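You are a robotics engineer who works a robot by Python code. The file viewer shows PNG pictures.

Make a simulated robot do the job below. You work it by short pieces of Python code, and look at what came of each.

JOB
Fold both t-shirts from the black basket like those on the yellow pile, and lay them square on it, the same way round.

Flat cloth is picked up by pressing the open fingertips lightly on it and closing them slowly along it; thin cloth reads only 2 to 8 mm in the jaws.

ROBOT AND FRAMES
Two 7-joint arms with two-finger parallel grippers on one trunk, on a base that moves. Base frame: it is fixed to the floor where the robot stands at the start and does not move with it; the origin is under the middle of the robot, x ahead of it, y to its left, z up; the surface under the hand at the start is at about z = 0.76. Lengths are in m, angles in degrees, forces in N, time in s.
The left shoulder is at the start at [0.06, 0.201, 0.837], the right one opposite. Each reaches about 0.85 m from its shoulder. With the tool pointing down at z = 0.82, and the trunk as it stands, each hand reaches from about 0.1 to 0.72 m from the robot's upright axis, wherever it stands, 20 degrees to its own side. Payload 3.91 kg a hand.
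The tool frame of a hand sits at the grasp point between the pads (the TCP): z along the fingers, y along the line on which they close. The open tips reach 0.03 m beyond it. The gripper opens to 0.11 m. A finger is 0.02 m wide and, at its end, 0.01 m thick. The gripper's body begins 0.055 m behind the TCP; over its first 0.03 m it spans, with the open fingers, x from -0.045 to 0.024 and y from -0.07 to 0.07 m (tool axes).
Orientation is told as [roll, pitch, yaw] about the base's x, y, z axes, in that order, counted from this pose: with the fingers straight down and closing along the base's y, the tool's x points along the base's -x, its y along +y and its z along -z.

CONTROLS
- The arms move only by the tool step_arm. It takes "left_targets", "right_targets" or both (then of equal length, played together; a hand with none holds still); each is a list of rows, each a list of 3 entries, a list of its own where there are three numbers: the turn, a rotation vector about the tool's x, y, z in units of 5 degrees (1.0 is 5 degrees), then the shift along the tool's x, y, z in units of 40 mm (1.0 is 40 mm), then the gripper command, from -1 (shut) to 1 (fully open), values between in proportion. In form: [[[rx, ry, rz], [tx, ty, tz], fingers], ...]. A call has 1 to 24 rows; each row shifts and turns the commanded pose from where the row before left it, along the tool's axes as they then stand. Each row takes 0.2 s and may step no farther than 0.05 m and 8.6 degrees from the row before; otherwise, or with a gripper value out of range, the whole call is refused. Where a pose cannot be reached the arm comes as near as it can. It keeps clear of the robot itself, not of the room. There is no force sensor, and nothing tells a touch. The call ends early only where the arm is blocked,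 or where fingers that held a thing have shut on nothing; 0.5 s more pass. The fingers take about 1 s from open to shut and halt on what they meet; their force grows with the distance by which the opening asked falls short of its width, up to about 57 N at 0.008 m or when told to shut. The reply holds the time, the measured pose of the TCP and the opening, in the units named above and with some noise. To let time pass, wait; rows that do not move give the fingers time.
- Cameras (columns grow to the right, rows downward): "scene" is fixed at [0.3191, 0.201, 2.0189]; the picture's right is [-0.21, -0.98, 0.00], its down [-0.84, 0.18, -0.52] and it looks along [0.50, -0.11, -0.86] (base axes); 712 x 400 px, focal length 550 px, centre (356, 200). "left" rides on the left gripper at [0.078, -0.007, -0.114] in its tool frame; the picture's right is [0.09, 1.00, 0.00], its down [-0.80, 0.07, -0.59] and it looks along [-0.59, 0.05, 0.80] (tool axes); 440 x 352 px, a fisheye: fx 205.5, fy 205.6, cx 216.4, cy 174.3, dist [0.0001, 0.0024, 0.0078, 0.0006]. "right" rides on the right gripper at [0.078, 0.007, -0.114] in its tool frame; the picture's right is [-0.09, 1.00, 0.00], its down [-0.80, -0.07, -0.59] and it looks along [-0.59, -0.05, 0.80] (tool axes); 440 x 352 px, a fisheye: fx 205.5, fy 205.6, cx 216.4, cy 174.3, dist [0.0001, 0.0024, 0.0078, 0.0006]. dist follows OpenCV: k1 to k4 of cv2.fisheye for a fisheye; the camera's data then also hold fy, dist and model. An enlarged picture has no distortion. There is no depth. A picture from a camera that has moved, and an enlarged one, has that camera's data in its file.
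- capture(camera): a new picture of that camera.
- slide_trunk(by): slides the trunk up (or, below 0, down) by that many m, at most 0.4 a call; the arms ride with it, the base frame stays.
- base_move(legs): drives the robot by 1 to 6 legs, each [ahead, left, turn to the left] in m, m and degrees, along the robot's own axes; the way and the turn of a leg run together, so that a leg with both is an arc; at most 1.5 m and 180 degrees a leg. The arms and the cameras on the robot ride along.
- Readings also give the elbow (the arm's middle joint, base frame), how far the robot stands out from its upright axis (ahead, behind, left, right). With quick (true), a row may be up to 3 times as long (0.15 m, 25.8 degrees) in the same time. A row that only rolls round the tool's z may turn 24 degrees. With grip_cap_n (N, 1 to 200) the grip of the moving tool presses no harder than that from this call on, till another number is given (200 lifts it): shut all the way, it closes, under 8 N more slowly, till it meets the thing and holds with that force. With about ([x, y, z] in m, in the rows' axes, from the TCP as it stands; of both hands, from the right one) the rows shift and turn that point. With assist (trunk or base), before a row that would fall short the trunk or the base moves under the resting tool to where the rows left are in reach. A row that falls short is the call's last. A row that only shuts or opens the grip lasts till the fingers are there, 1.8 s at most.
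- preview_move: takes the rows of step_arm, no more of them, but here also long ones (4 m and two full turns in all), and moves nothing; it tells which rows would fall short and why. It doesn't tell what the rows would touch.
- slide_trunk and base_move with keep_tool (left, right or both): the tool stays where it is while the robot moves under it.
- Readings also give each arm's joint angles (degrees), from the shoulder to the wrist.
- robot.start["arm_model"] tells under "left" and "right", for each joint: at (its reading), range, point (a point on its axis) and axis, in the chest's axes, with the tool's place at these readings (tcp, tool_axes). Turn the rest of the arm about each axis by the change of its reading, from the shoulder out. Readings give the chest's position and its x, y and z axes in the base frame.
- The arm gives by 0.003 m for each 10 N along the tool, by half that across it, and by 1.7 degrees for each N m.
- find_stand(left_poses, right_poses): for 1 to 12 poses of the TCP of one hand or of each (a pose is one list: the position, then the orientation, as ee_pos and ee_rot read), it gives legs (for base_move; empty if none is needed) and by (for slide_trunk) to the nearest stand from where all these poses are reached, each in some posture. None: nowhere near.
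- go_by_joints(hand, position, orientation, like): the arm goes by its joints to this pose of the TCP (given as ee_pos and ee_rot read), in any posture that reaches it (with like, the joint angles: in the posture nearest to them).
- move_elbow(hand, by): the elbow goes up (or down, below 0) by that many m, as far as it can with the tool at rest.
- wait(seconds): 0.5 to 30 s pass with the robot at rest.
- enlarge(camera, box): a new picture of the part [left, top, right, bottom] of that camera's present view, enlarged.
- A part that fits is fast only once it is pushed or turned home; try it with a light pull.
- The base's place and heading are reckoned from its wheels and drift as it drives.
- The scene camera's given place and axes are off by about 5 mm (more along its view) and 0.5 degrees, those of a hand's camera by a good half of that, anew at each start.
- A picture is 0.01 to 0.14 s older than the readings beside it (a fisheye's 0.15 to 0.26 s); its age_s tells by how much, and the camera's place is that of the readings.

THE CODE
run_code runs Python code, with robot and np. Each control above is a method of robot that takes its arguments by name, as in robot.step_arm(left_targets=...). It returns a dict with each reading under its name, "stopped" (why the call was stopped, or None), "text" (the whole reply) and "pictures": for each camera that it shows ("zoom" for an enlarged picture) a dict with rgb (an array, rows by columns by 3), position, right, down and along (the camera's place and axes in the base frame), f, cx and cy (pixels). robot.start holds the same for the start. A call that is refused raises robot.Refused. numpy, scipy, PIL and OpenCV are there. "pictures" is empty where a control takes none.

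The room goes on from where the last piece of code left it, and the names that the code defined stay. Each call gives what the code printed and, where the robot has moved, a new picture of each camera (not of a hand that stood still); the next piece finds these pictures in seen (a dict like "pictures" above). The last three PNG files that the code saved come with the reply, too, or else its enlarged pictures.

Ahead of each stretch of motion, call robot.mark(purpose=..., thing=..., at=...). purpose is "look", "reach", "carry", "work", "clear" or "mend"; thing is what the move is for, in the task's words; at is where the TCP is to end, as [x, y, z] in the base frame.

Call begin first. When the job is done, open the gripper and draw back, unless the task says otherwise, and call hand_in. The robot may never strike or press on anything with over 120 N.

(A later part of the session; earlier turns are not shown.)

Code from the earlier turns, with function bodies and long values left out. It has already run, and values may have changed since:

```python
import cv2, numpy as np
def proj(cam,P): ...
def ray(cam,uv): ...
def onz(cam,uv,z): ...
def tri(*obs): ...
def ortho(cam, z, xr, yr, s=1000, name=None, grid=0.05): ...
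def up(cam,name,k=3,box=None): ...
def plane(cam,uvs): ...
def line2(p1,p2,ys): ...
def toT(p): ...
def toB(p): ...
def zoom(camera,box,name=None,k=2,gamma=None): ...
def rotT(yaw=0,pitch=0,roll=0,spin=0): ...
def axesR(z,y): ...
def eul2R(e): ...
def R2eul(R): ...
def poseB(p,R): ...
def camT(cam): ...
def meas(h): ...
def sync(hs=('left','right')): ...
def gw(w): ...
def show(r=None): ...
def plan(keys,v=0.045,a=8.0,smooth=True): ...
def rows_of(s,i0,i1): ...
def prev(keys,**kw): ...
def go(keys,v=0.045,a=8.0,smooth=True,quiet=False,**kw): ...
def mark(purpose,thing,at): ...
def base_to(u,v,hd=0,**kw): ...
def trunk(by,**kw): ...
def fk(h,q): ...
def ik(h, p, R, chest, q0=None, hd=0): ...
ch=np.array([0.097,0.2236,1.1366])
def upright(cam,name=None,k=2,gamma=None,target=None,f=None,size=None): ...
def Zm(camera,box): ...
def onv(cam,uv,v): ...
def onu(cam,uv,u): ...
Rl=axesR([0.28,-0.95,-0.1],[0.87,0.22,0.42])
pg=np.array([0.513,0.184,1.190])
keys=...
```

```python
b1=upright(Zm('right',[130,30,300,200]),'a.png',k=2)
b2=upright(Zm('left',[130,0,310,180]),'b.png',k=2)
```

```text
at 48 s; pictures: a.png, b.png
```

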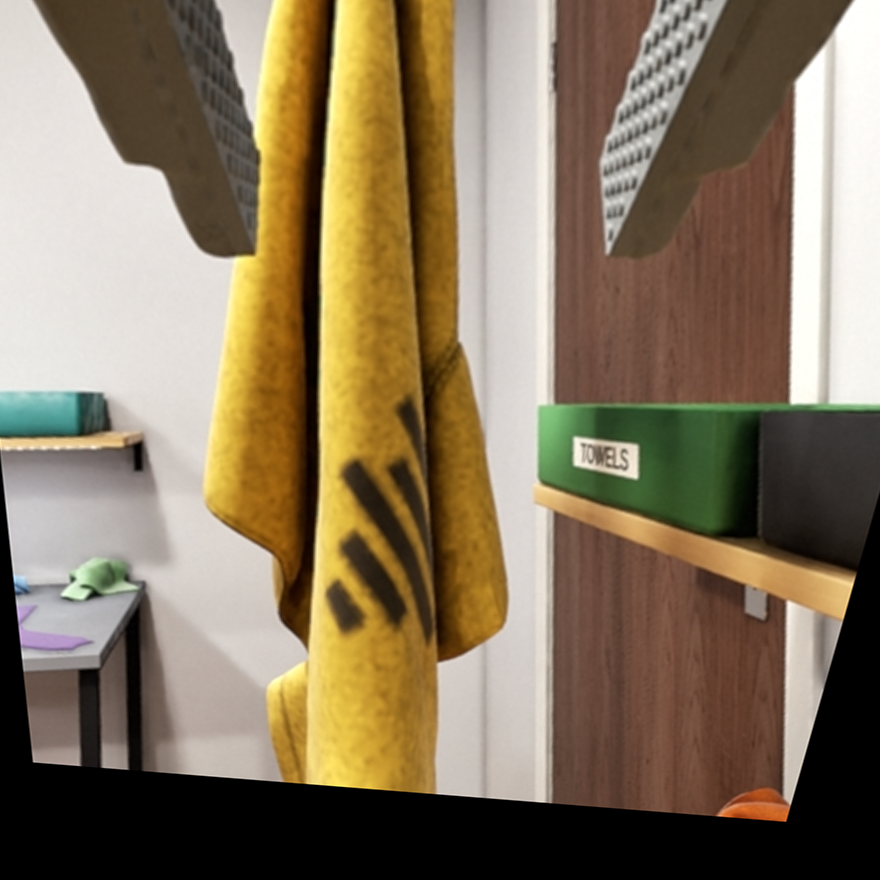

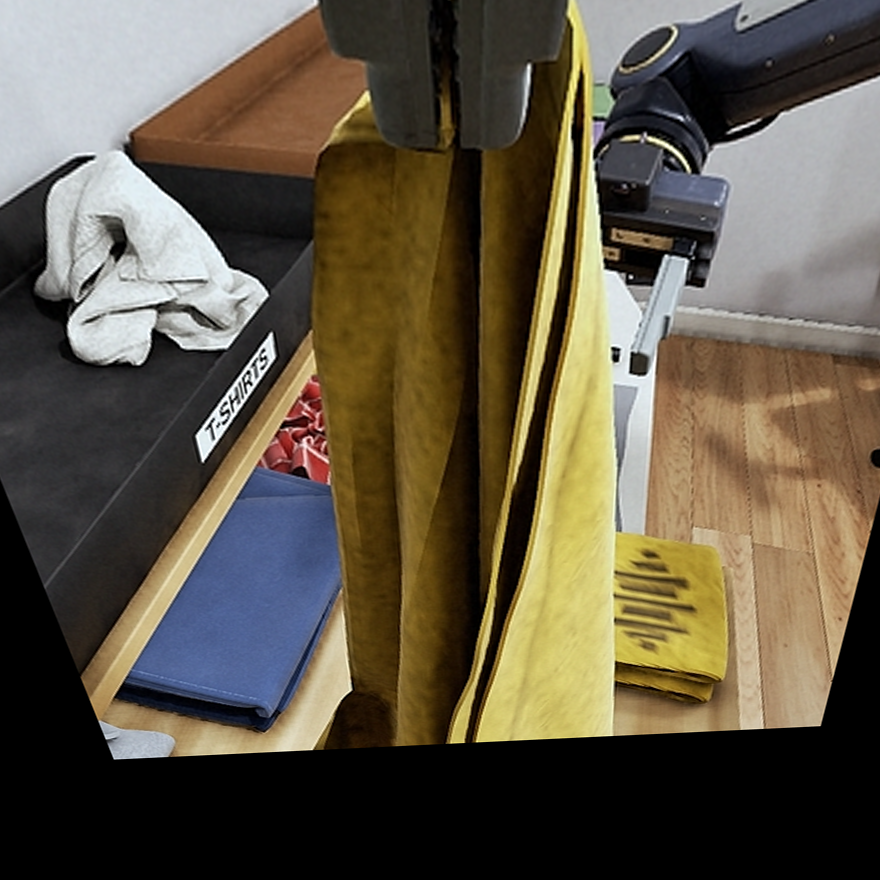

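```python
z=Zm('left',[60,0,240,40]); print(z['f'],z['cx'],z['cy'])
b2=upright(z,'a.png',target=[0.49,0.28,1.1],f=800,size=(800,800))
z=Zm('left',[200,0,380,40]); print(z['f'],z['cx'],z['cy'])
b3=upright(z,'b.png',target=[0.49,0.28,1.1],f=800,size=(800,800))
c1=upright(Zm('right',[215,35,290,110]),'c.png',k=1.6)
```

```text
289.3 395.4 551.3
195.5 20.5 419.1
at 51 s; pictures: a.png, b.png, c.png
```

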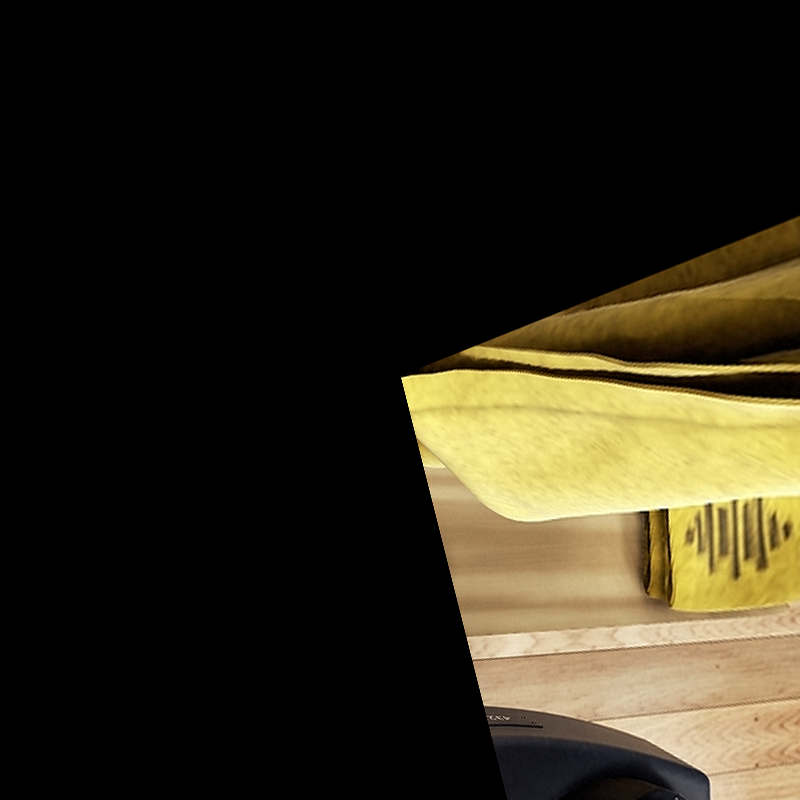

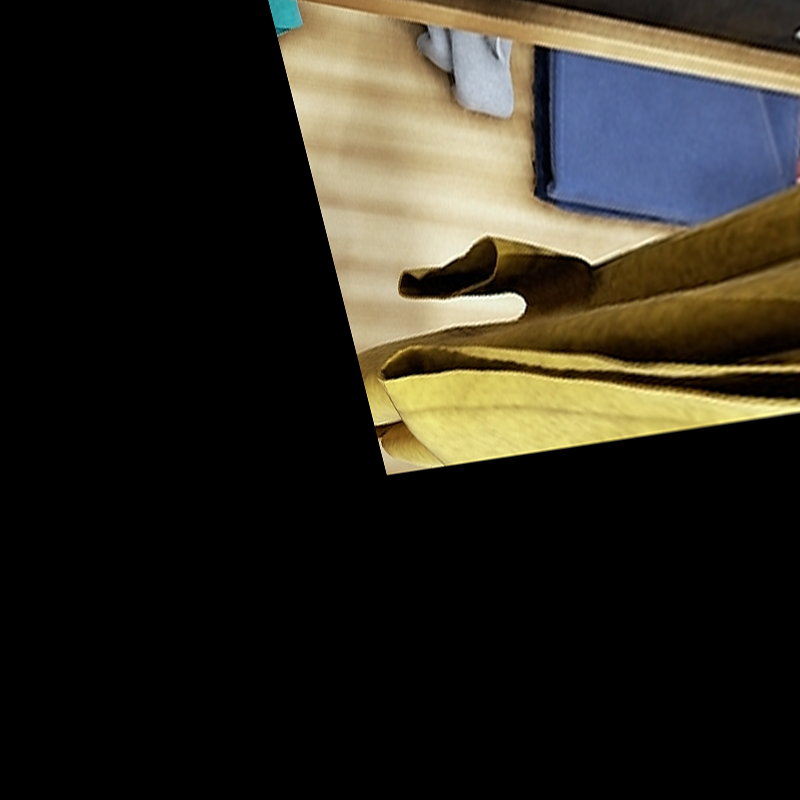

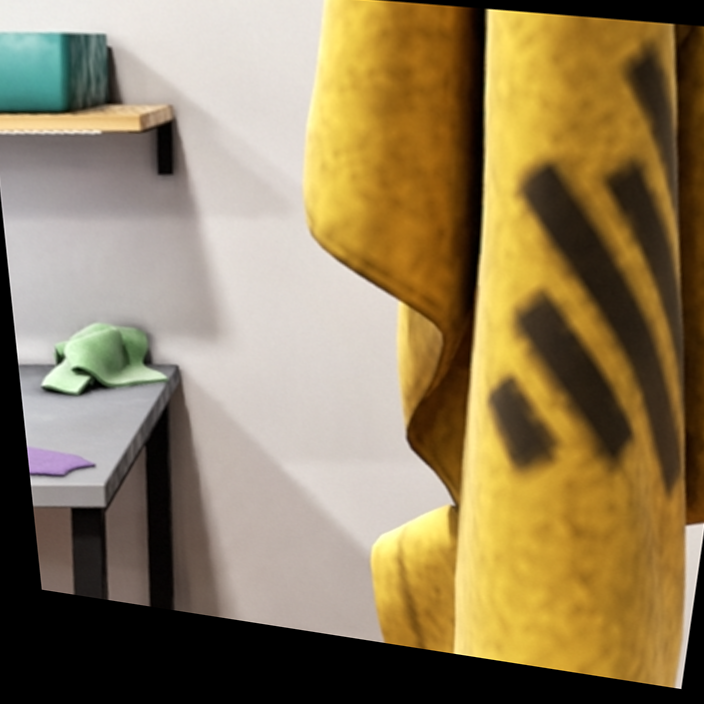

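```python
mark('reach','second hem corner of the yellow t-shirt',[0.50,0.20,1.10])
keys=[dict(left=([0.51,0.28,1.40],rotT(yaw=-40,pitch=10),None),right=([0.47,0.0,1.18],rotT(yaw=75,pitch=74),None)),
      dict(left=([0.52,0.28,1.39],rotT(yaw=50,pitch=0),None),right=([0.46,0.04,1.14],rotT(yaw=70,pitch=76),None))]
r=prev(keys)
if 'every row' in r['text']: go(keys)
```

```text
19 rows: left hand would fall short: row 19 (row 19: joint 6 at its end (1 is at the shoulder); short by 0.002 m and 5.0 degrees; no clear posture reaches the last pose from here; it does with the base 0.1 m ahead and 0.0 to the left; it does with the tool turned by [-7.0, -13.0, 0.0] degrees about the base axes; with assist the robot looks for a place from which the rows are in reach)
at 51 s; pictures: scene
```

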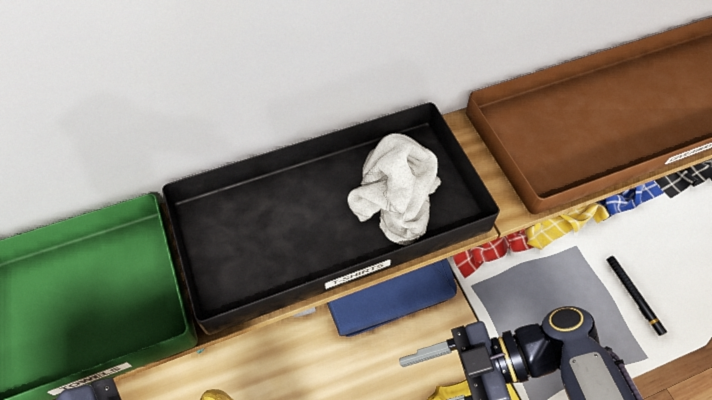

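```python
b1=upright(Zm('right',[130,30,300,200]),'a.png',k=2)
b2=upright(Zm('left',[130,0,310,180]),'b.png',k=2)
```

```text
at 51 s; pictures: a.png, b.png
```

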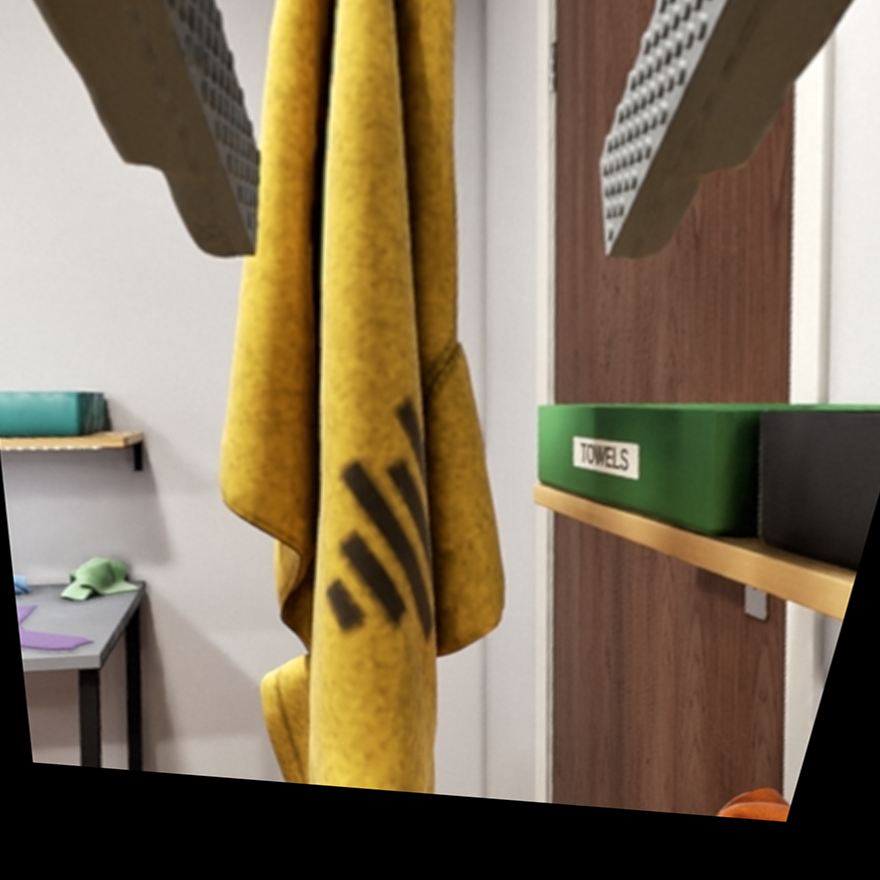

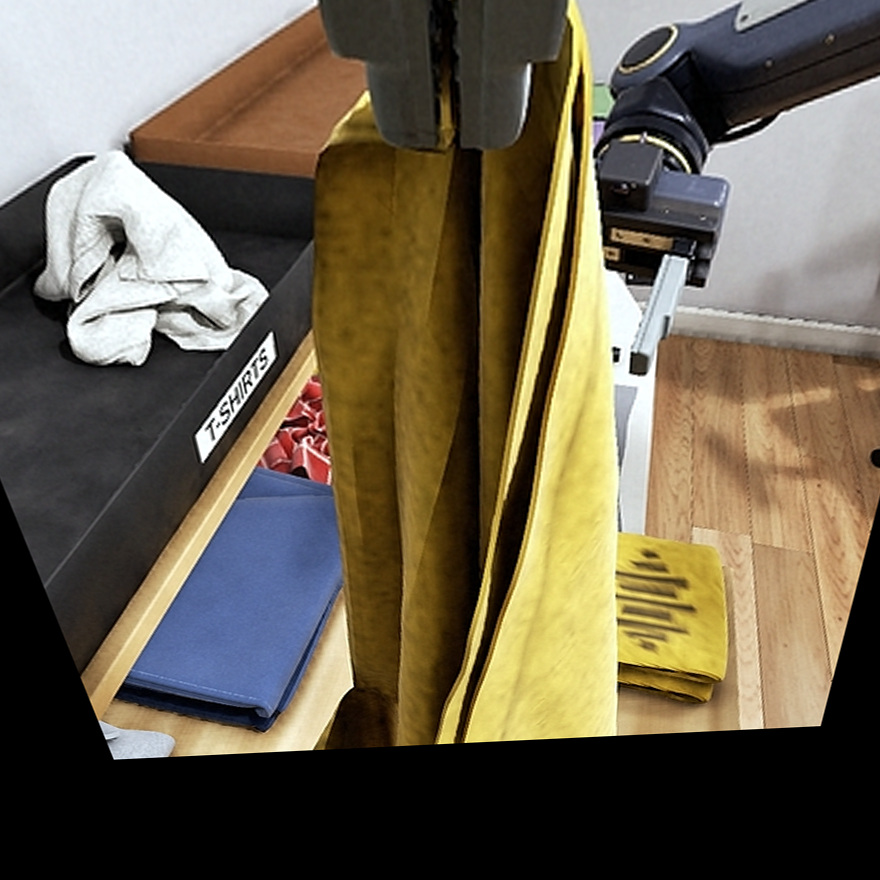

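```python
keys=[dict(left=([0.51,0.28,1.39],rotT(yaw=-40,pitch=15),None),right=([0.47,0.0,1.18],rotT(yaw=75,pitch=74),None)),
      dict(left=([0.52,0.28,1.37],rotT(pitch=10,spin=55),None),right=([0.46,0.04,1.12],rotT(yaw=70,pitch=76),None))]
r=prev(keys)
if 'every row' in r['text']:
    go(keys)
    b1=upright(Zm('right',[130,30,300,200]),'a.png',k=2)
    b2=upright(Zm('left',[130,0,310,180]),'b.png',k=2)
```

```text
19 rows: every row is in reach
t 56.2 stopped None base [0.0969 0.2236] 10.3 chest z 1.1366
  left [0.5185 0.2788 1.371 ] z [ 0.18 -0.   -0.98] y [-0.81  0.57 -0.15] w 0.0024 err [-0.0015 -0.0012  0.001 ] 0.2 elb [0.2  0.38 1.47] q [-74.3, 29.0, -58.2, 60.7, 2.2, 99.9, 73.8]
  right [0.4586 0.0399 1.121 ] z [ 0.33  0.91 -0.24] y [-0.94  0.34  0.  ] w 0.0603 err [-0.0014 -0.0001  0.001 ] 0.3 elb [ 0.23 -0.12  1.44] q [21.6, 12.5, -12.4, 127.8, 62.7, 73.3, -147.1]
at 57 s; pictures: scene, right, left, a.png, b.png
```

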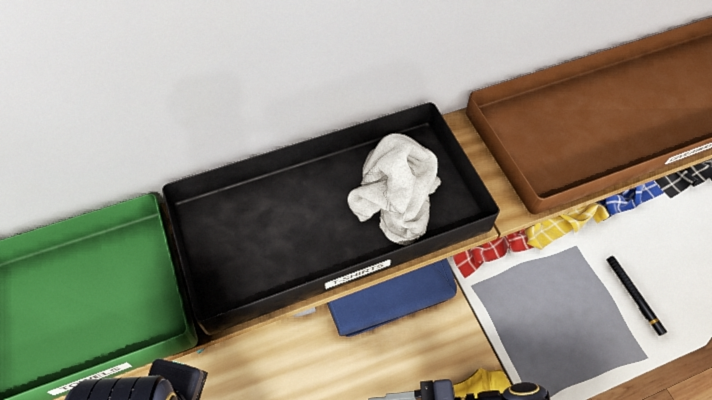

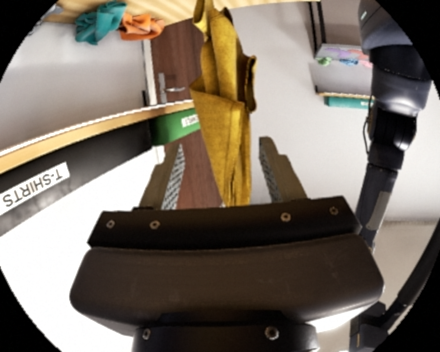

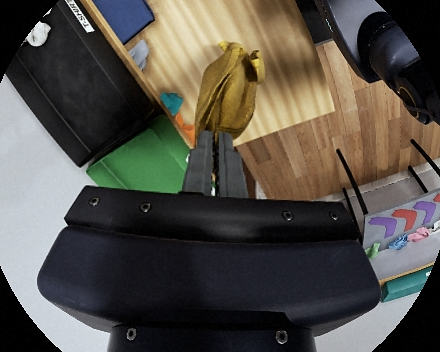

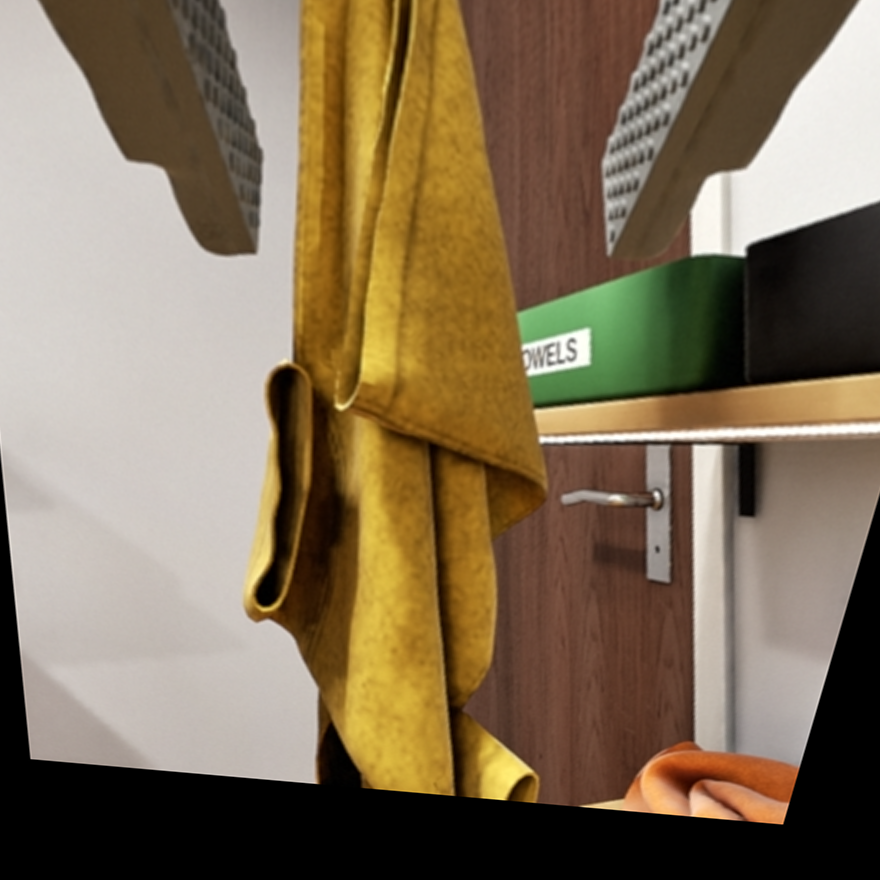

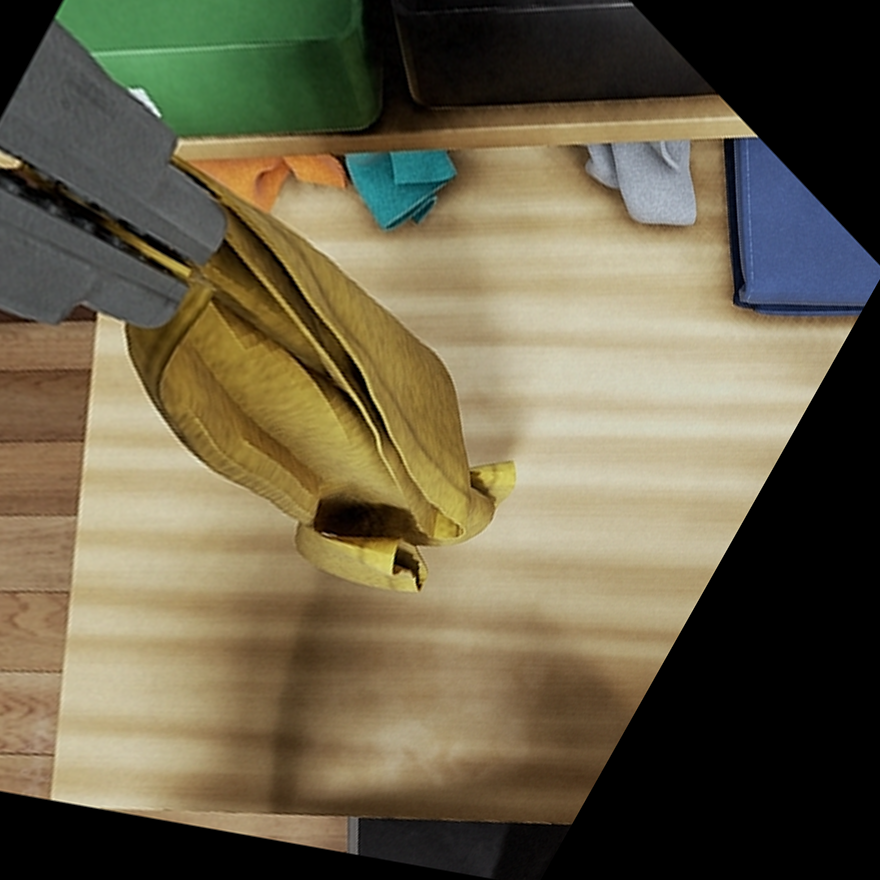

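```python
print(tri((b1,(345,408)),(b2,(462,537))));print(tri((b1,(545,490)),(b2,(447,370))));print('sleeve',tri((b1,(285,365)),(b2,(400,542))))
c1=upright(Zm('right',[180,60,280,150]),'a.png',k=1.6)
c2=upright(Zm('left',[200,30,280,110]),'b.png',k=1.6)
```

```text
(array([0.494 , 0.2358, 1.0893]), [0.002080993559726497, 0.002080993559726507])
(array([0.5826, 0.2455, 1.058 ]), [0.0009046169431078189, 0.0009046169431079027])
sleeve (array([0.4843, 0.2637, 1.1075]), [0.004224468497459479, 0.0042244684974596])
at 58 s; pictures: a.png, b.png
```

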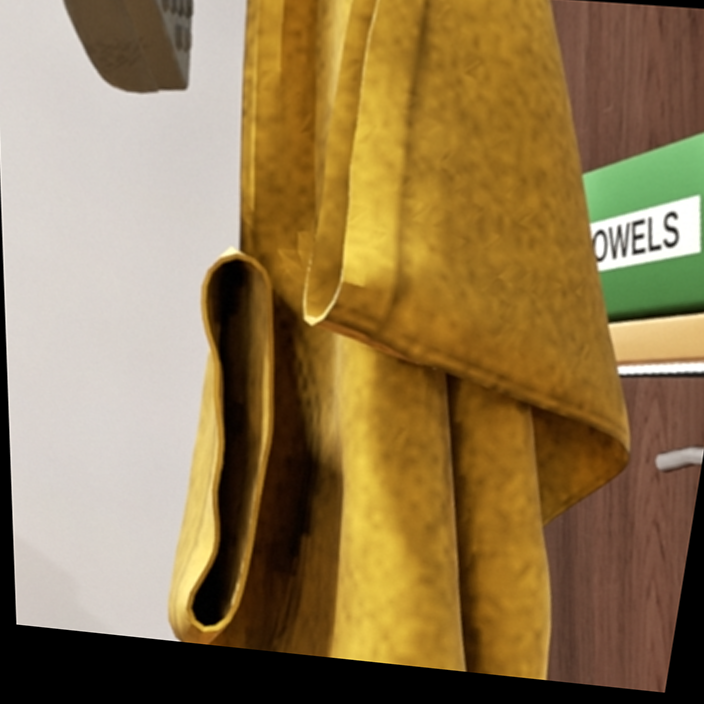

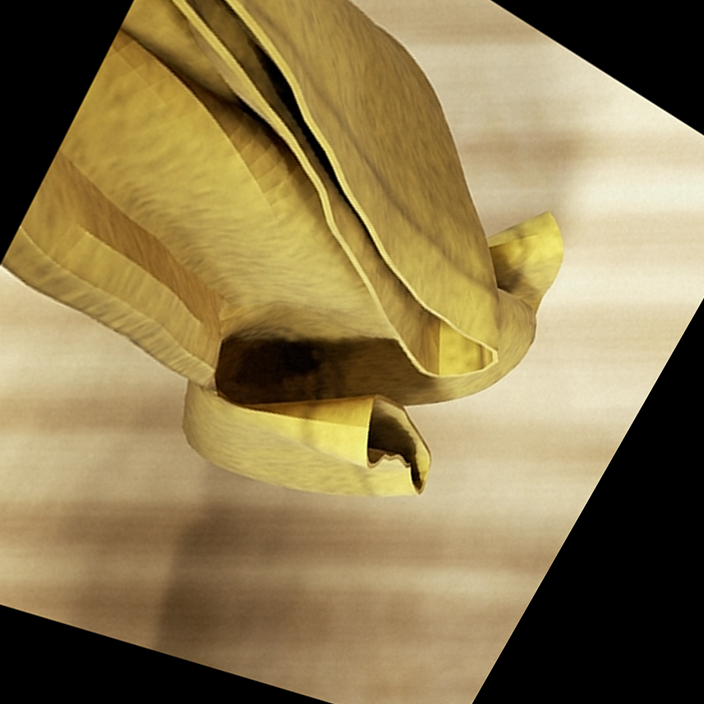

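```python
mark('reach','second hem corner of the yellow t-shirt',[0.53,0.23,1.10])
Rr=rotT(yaw=62,pitch=82)
keys=[dict(left=([0.52,0.28,1.37],rotT(pitch=10,spin=95),None),right=(np.array([0.528,0.227,1.10])-0.10*Rr[:,2],Rr,gw(0.045)),a=6)]
print(ik('right',[0.528,0.227,1.10],Rr,ch))
go(keys)
```

```text
(array([ -15.,   34.,  -12.,  129.,  118.,   61., -170.]), 0.0, 0.0, array([[ 0.34, -0.03,  1.42],
       [ 0.43,  0.05,  1.13]]))
t 59.6 stopped None base [0.0969 0.2236] 10.3 chest z 1.1366
  left [0.5181 0.2786 1.3703] z [ 0.18  0.   -0.98] y [-0.98 -0.09 -0.18] w 0.0024 err [-0.0019 -0.0014  0.0003] 0.2 elb [0.2  0.36 1.47] q [-77.4, 32.0, -66.7, 60.8, 7.2, 100.2, 110.2]
  right [0.4797 0.1395 1.1145] z [ 0.46  0.87 -0.14] y [-0.88  0.47  0.  ] w 0.0448 err [-0.0018 -0.0001  0.0006] 0.2 elb [ 0.27 -0.11  1.43] q [12.4, 19.9, -2.0, 138.6, 96.0, 61.0, -166.5]
at 60 s; pictures: scene, right, left
```

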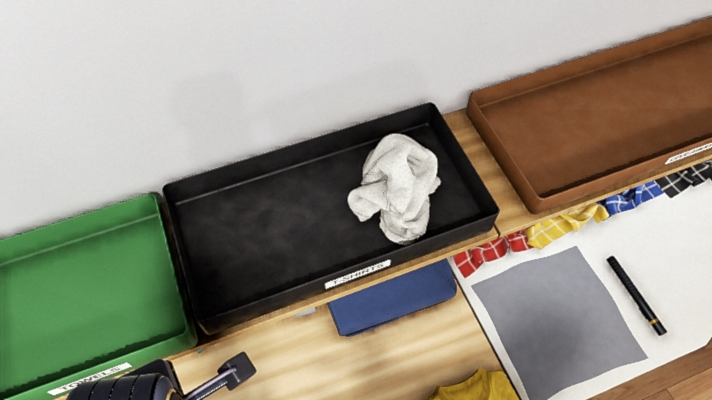

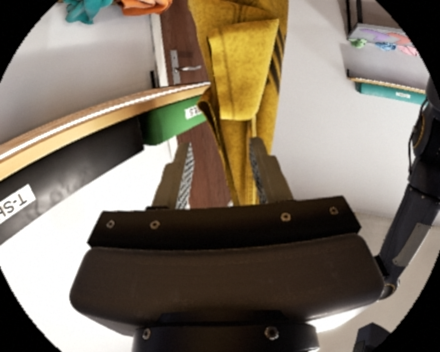

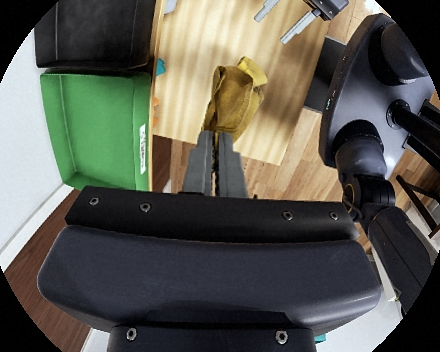

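```python
c1=upright(Zm('right',[160,70,280,190]),'a.png',k=1.8)
c2=upright(Zm('left',[185,20,295,130]),'b.png',k=1.8)
```

```text
at 61 s; pictures: a.png, b.png
```

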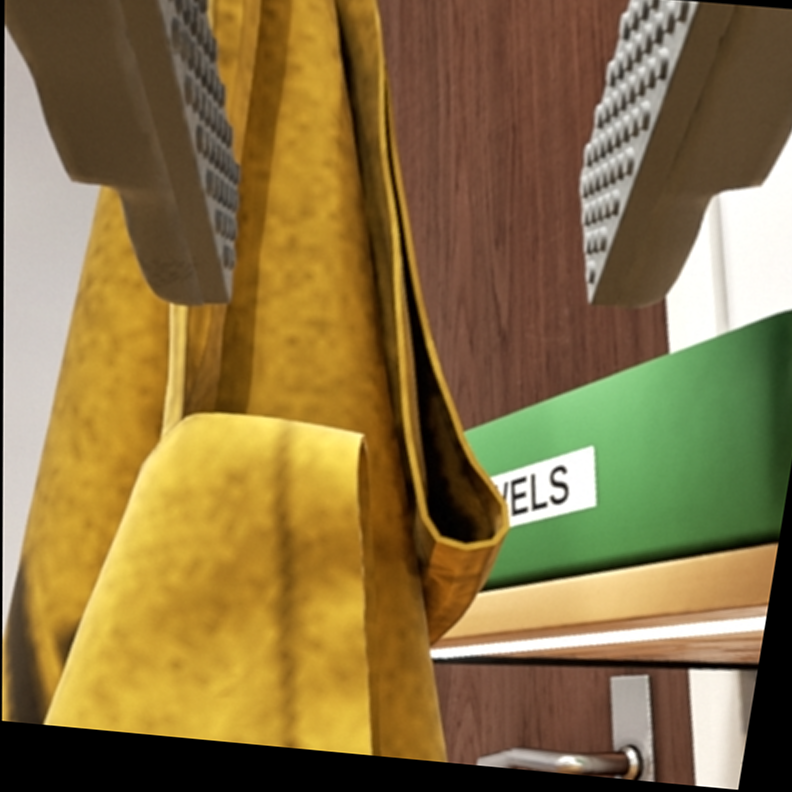

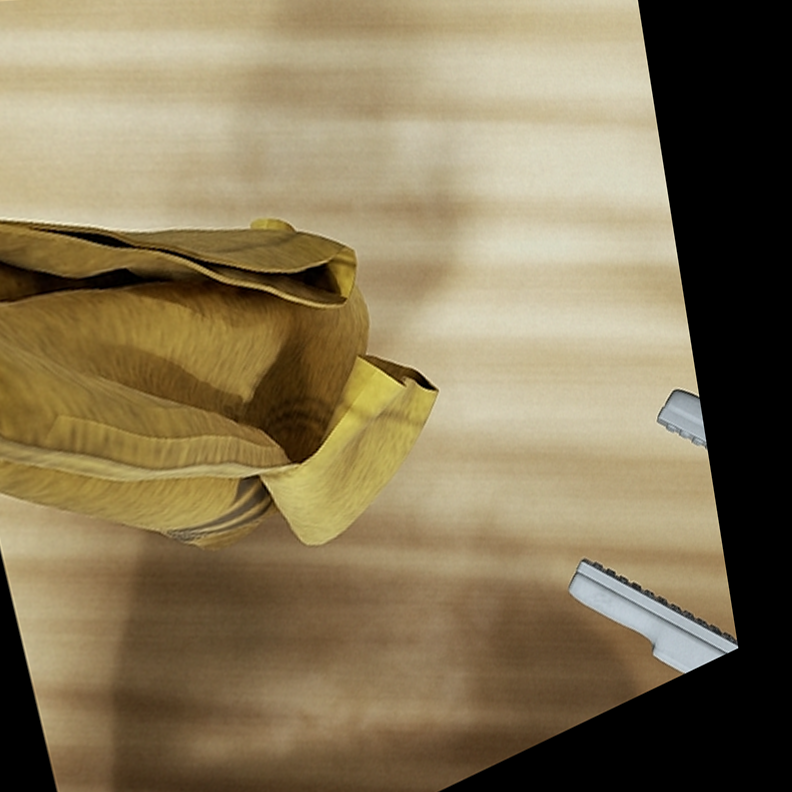

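```python
print(tri((c1,(470,545)),(c2,(352,275))),tri((c1,(365,440)),(c2,(360,357))))
c1=upright(Zm('right',[160,70,280,190]),'a.png',k=1.8)
c2=upright(Zm('left',[185,20,295,130]),'b.png',k=1.8)
```

```text
(array([0.5569, 0.2458, 1.0871]), [0.006355765117158499, 0.006355765117158549]) (array([0.5296, 0.2409, 1.1048]), [0.006004562853286071, 0.0060045628532859815])
at 63 s; pictures: a.png, b.png
```

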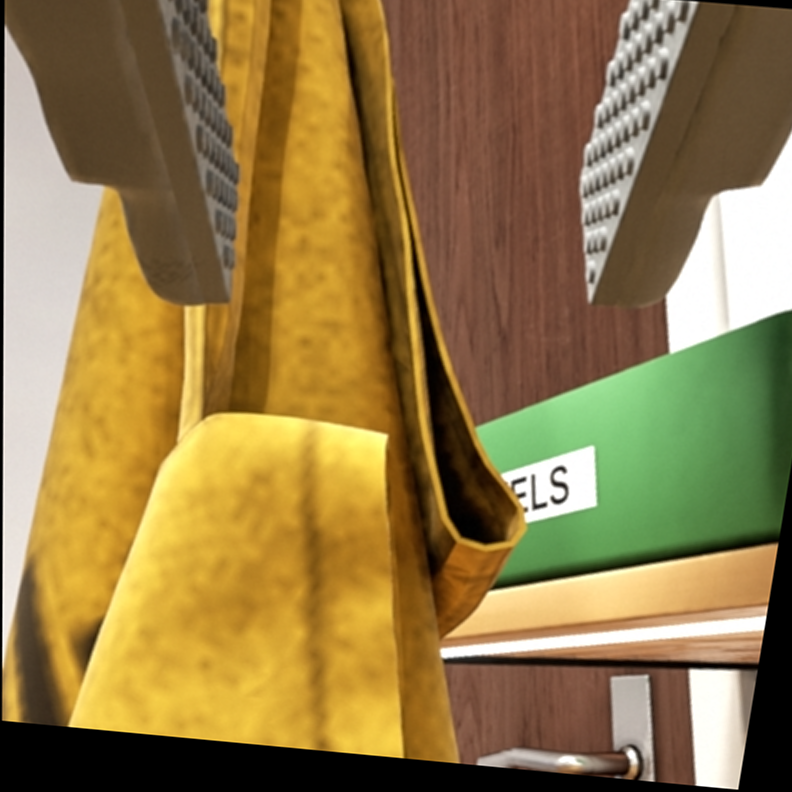

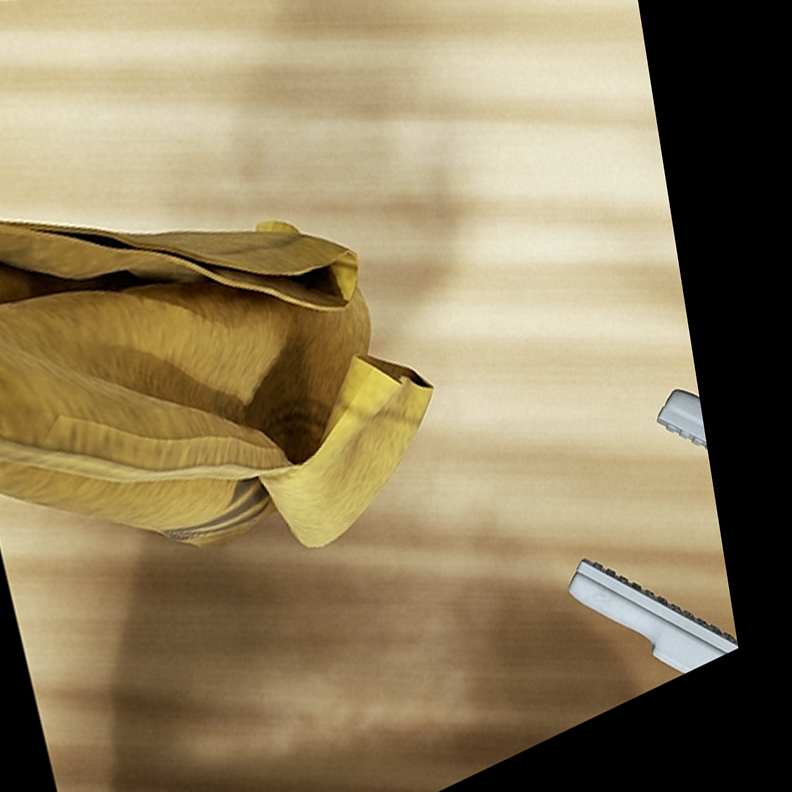

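```python
C2,_=tri((c1,(485,547)),(c2,(352,278)));print(C2,_)
p,R=meas('right')
for s in(-1,1):
    q=p+0.03*R[:,2]+s*0.0224*R[:,1]-0.01*R[:,0]; print(proj(c2,q),proj(c1,p+0.03*R[:,2]+s*0.0224*R[:,1]+0.01*R[:,0]))
Rr=rotT(yaw=76,pitch=80)
pg=np.array([0.561,0.245,1.102])
print(ik('right',pg,Rr,ch))
go([dict(right=(pg-0.075*Rr[:,2],Rr,gw(0.036)),v=0.03),dict(right=(pg-0.036*Rr[:,2],Rr,None),v=0.02)])
c1=upright(Zm('right',[160,80,280,200]),'a.png',k=1.8)
c2=upright(Zm('left',[185,20,295,130]),'b.png',k=1.8)
```

```text
[0.5577 0.2449 1.0865] [0.0044363092350373475, 0.004436309235037234]
[637.0224 424.8154] [607.9926 328.2219]
[564.0441 562.0937] [258.3365 325.778 ]
(array([  -2.,   38.,    3.,  113.,   91.,   53., -152.]), 0.0, 0.0, array([[ 0.36, -0.06,  1.39],
       [ 0.51,  0.05,  1.14]]))
t 64.3 stopped None base [0.0969 0.2236] 10.3 chest z 1.1366
  left [0.5191 0.279  1.3707] z [ 0.18  0.   -0.98] y [-0.98 -0.08 -0.18] w 0.0024 err [-0.0009 -0.001   0.0007] 0.2 elb [0.2  0.36 1.47] q [-77.3, 32.0, -66.7, 60.6, 7.3, 100.3, 110.1]
  right [0.5506 0.2104 1.1095] z [ 0.24  0.96 -0.17] y [-0.97  0.24 -0.  ] w 0.0357 err [-0.0019 -0.0002  0.0012] 0.2 elb [ 0.35 -0.08  1.4 ] q [3.5, 33.3, 3.2, 117.1, 86.1, 55.9, -151.0]
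at 65 s; pictures: scene, right, a.png, b.png
```

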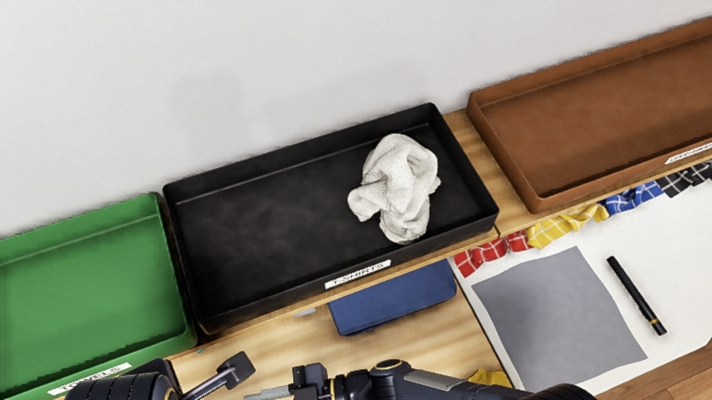

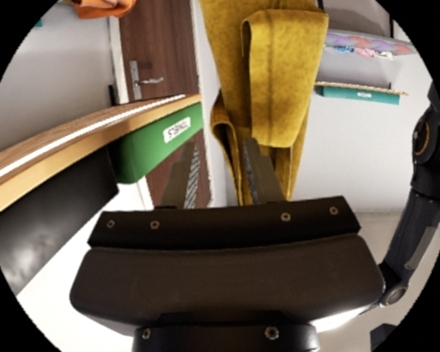

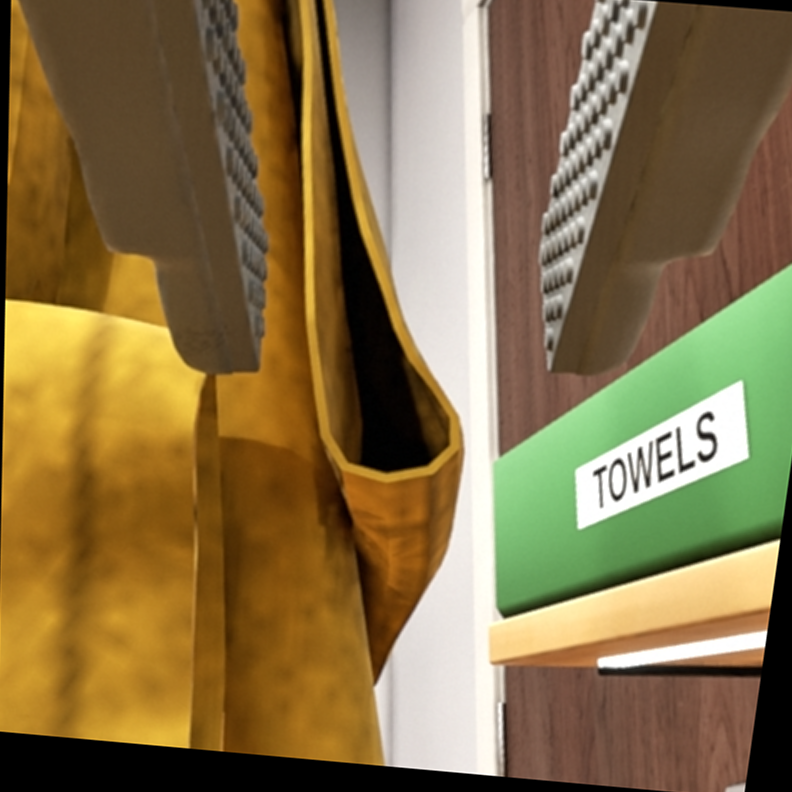

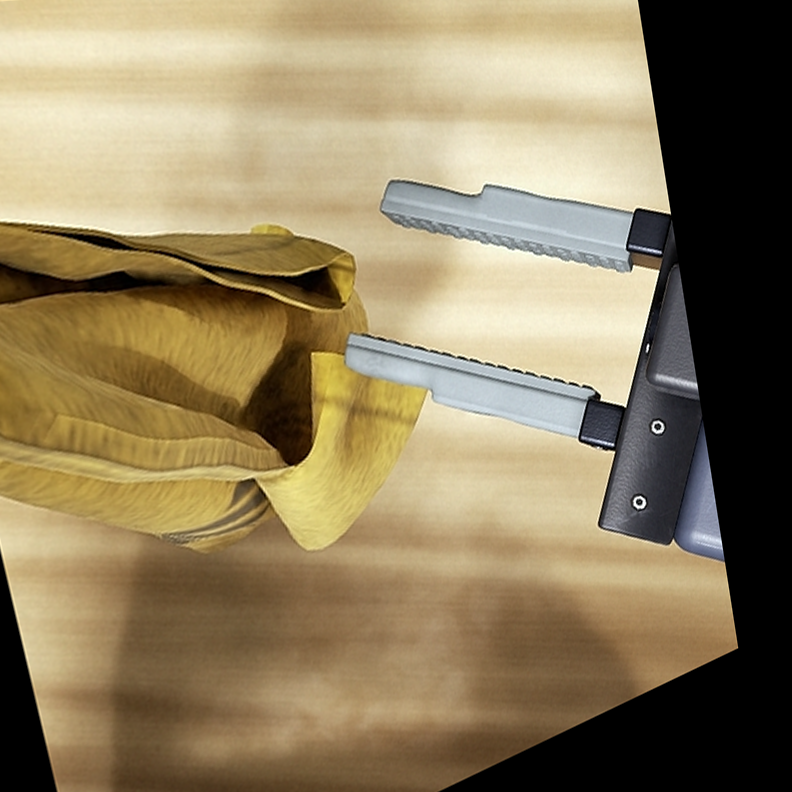

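```python
pg=np.array([0.557,0.247,1.101])
go([dict(right=(pg,Rr,None),v=0.014),dict(right=(None,None,None),n=1),dict(right=(None,None,-1),n=3),dict(right=(None,None,-1),n=2)],smooth=False)
c1=upright(Zm('right',[160,80,280,200]),'a.png',k=1.5)
c2=upright(Zm('left',[185,20,295,130]),'b.png',k=1.5)
```

```text
t 72.3 stopped None base [0.0969 0.2236] 10.3 chest z 1.1366
  left [0.5191 0.2791 1.3707] z [ 0.18  0.   -0.98] y [-0.98 -0.08 -0.18] w 0.0024 err [-0.0009 -0.0009  0.0007] 0.2 elb [0.2  0.36 1.47] q [-77.3, 32.0, -66.7, 60.6, 7.3, 100.3, 110.1]
  right [0.5551 0.2472 1.1022] z [ 0.24  0.96 -0.17] y [-0.97  0.24  0.  ] w 0.0027 err [-0.0019  0.0002  0.0012] 0.3 elb [ 0.36 -0.07  1.39] q [0.2, 37.1, 5.7, 115.9, 91.8, 51.9, -154.1]
at 72 s; pictures: scene, right, a.png, b.png
```

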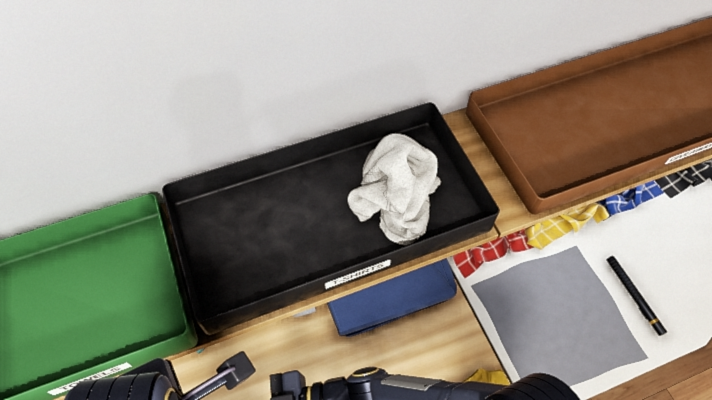

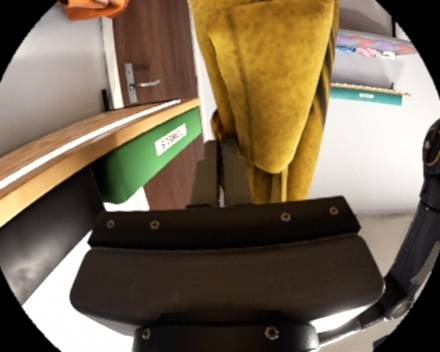

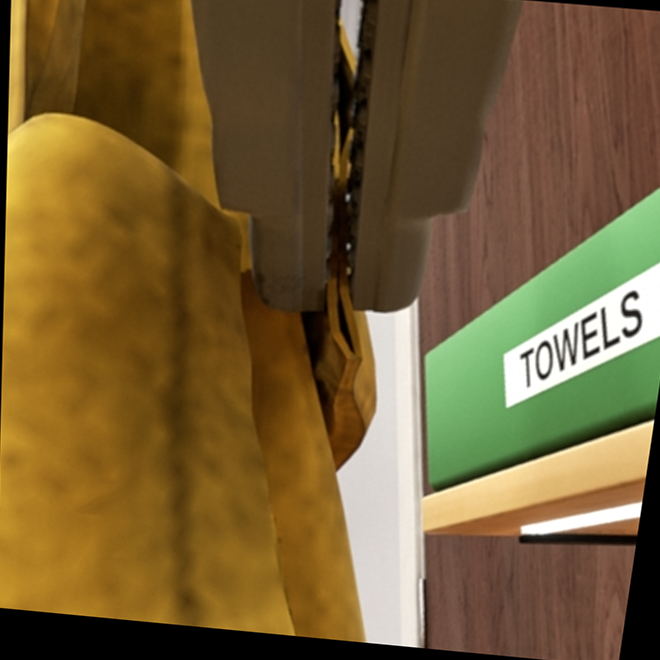

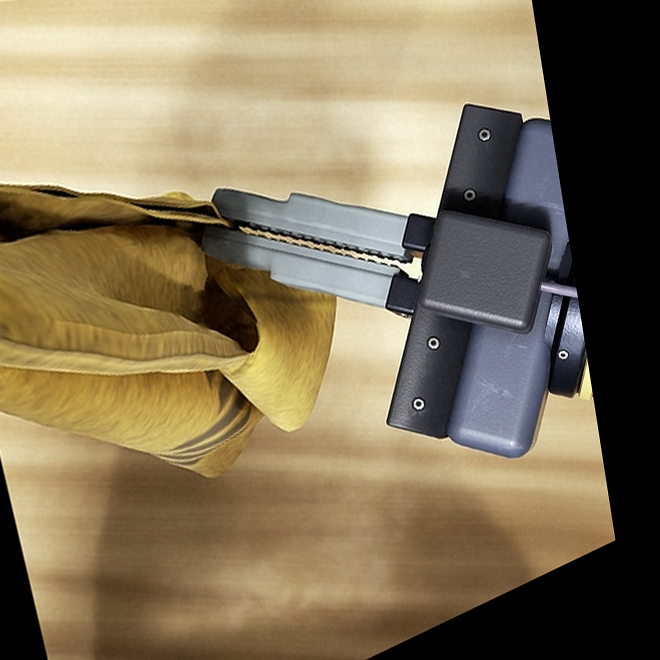

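```python
mark('work','yellow t-shirt: spread it by its hem corners',[0.48,0.14,1.28])
keys=[dict(left=([0.51,0.32,1.33],rotT(pitch=5,spin=5),None),right=([0.53,0.16,1.17],rotT(yaw=84,pitch=52),None)),
      dict(left=([0.48,0.395,1.28],rotT(yaw=-90,pitch=15),None),right=([0.48,0.145,1.28],rotT(yaw=90,pitch=15),None))]
r=prev(keys)
if 'every row' in r['text']:
    go(keys)
    b1=upright(Zm('right',[110,0,330,200]),'a.png',k=2)
    b2=upright(Zm('left',[110,0,330,200]),'b.png',k=2)
```

```text
24 rows: every row is in reach
t 78.3 stopped None base [0.0969 0.2236] 10.3 chest z 1.1366
  left [0.4785 0.3951 1.2808] z [ 0.   -0.26 -0.97] y [1. 0. 0.] w 0.0025 err [-0.0015  0.0001  0.0008] 0.1 elb [0.17 0.52 1.46] q [-51.6, 4.2, -37.2, 88.1, -2.3, 89.8, -75.7]
  right [0.4787 0.144  1.2806] z [-0.    0.26 -0.97] y [-1. -0.  0.] w 0.0027 err [-0.0013 -0.001   0.0006] 0.2 elb [ 0.21 -0.06  1.46] q [-31.9, 9.3, -2.8, 87.2, -3.8, 85.9, -60.5]
at 79 s; pictures: scene, right, left, a.png, b.png
```

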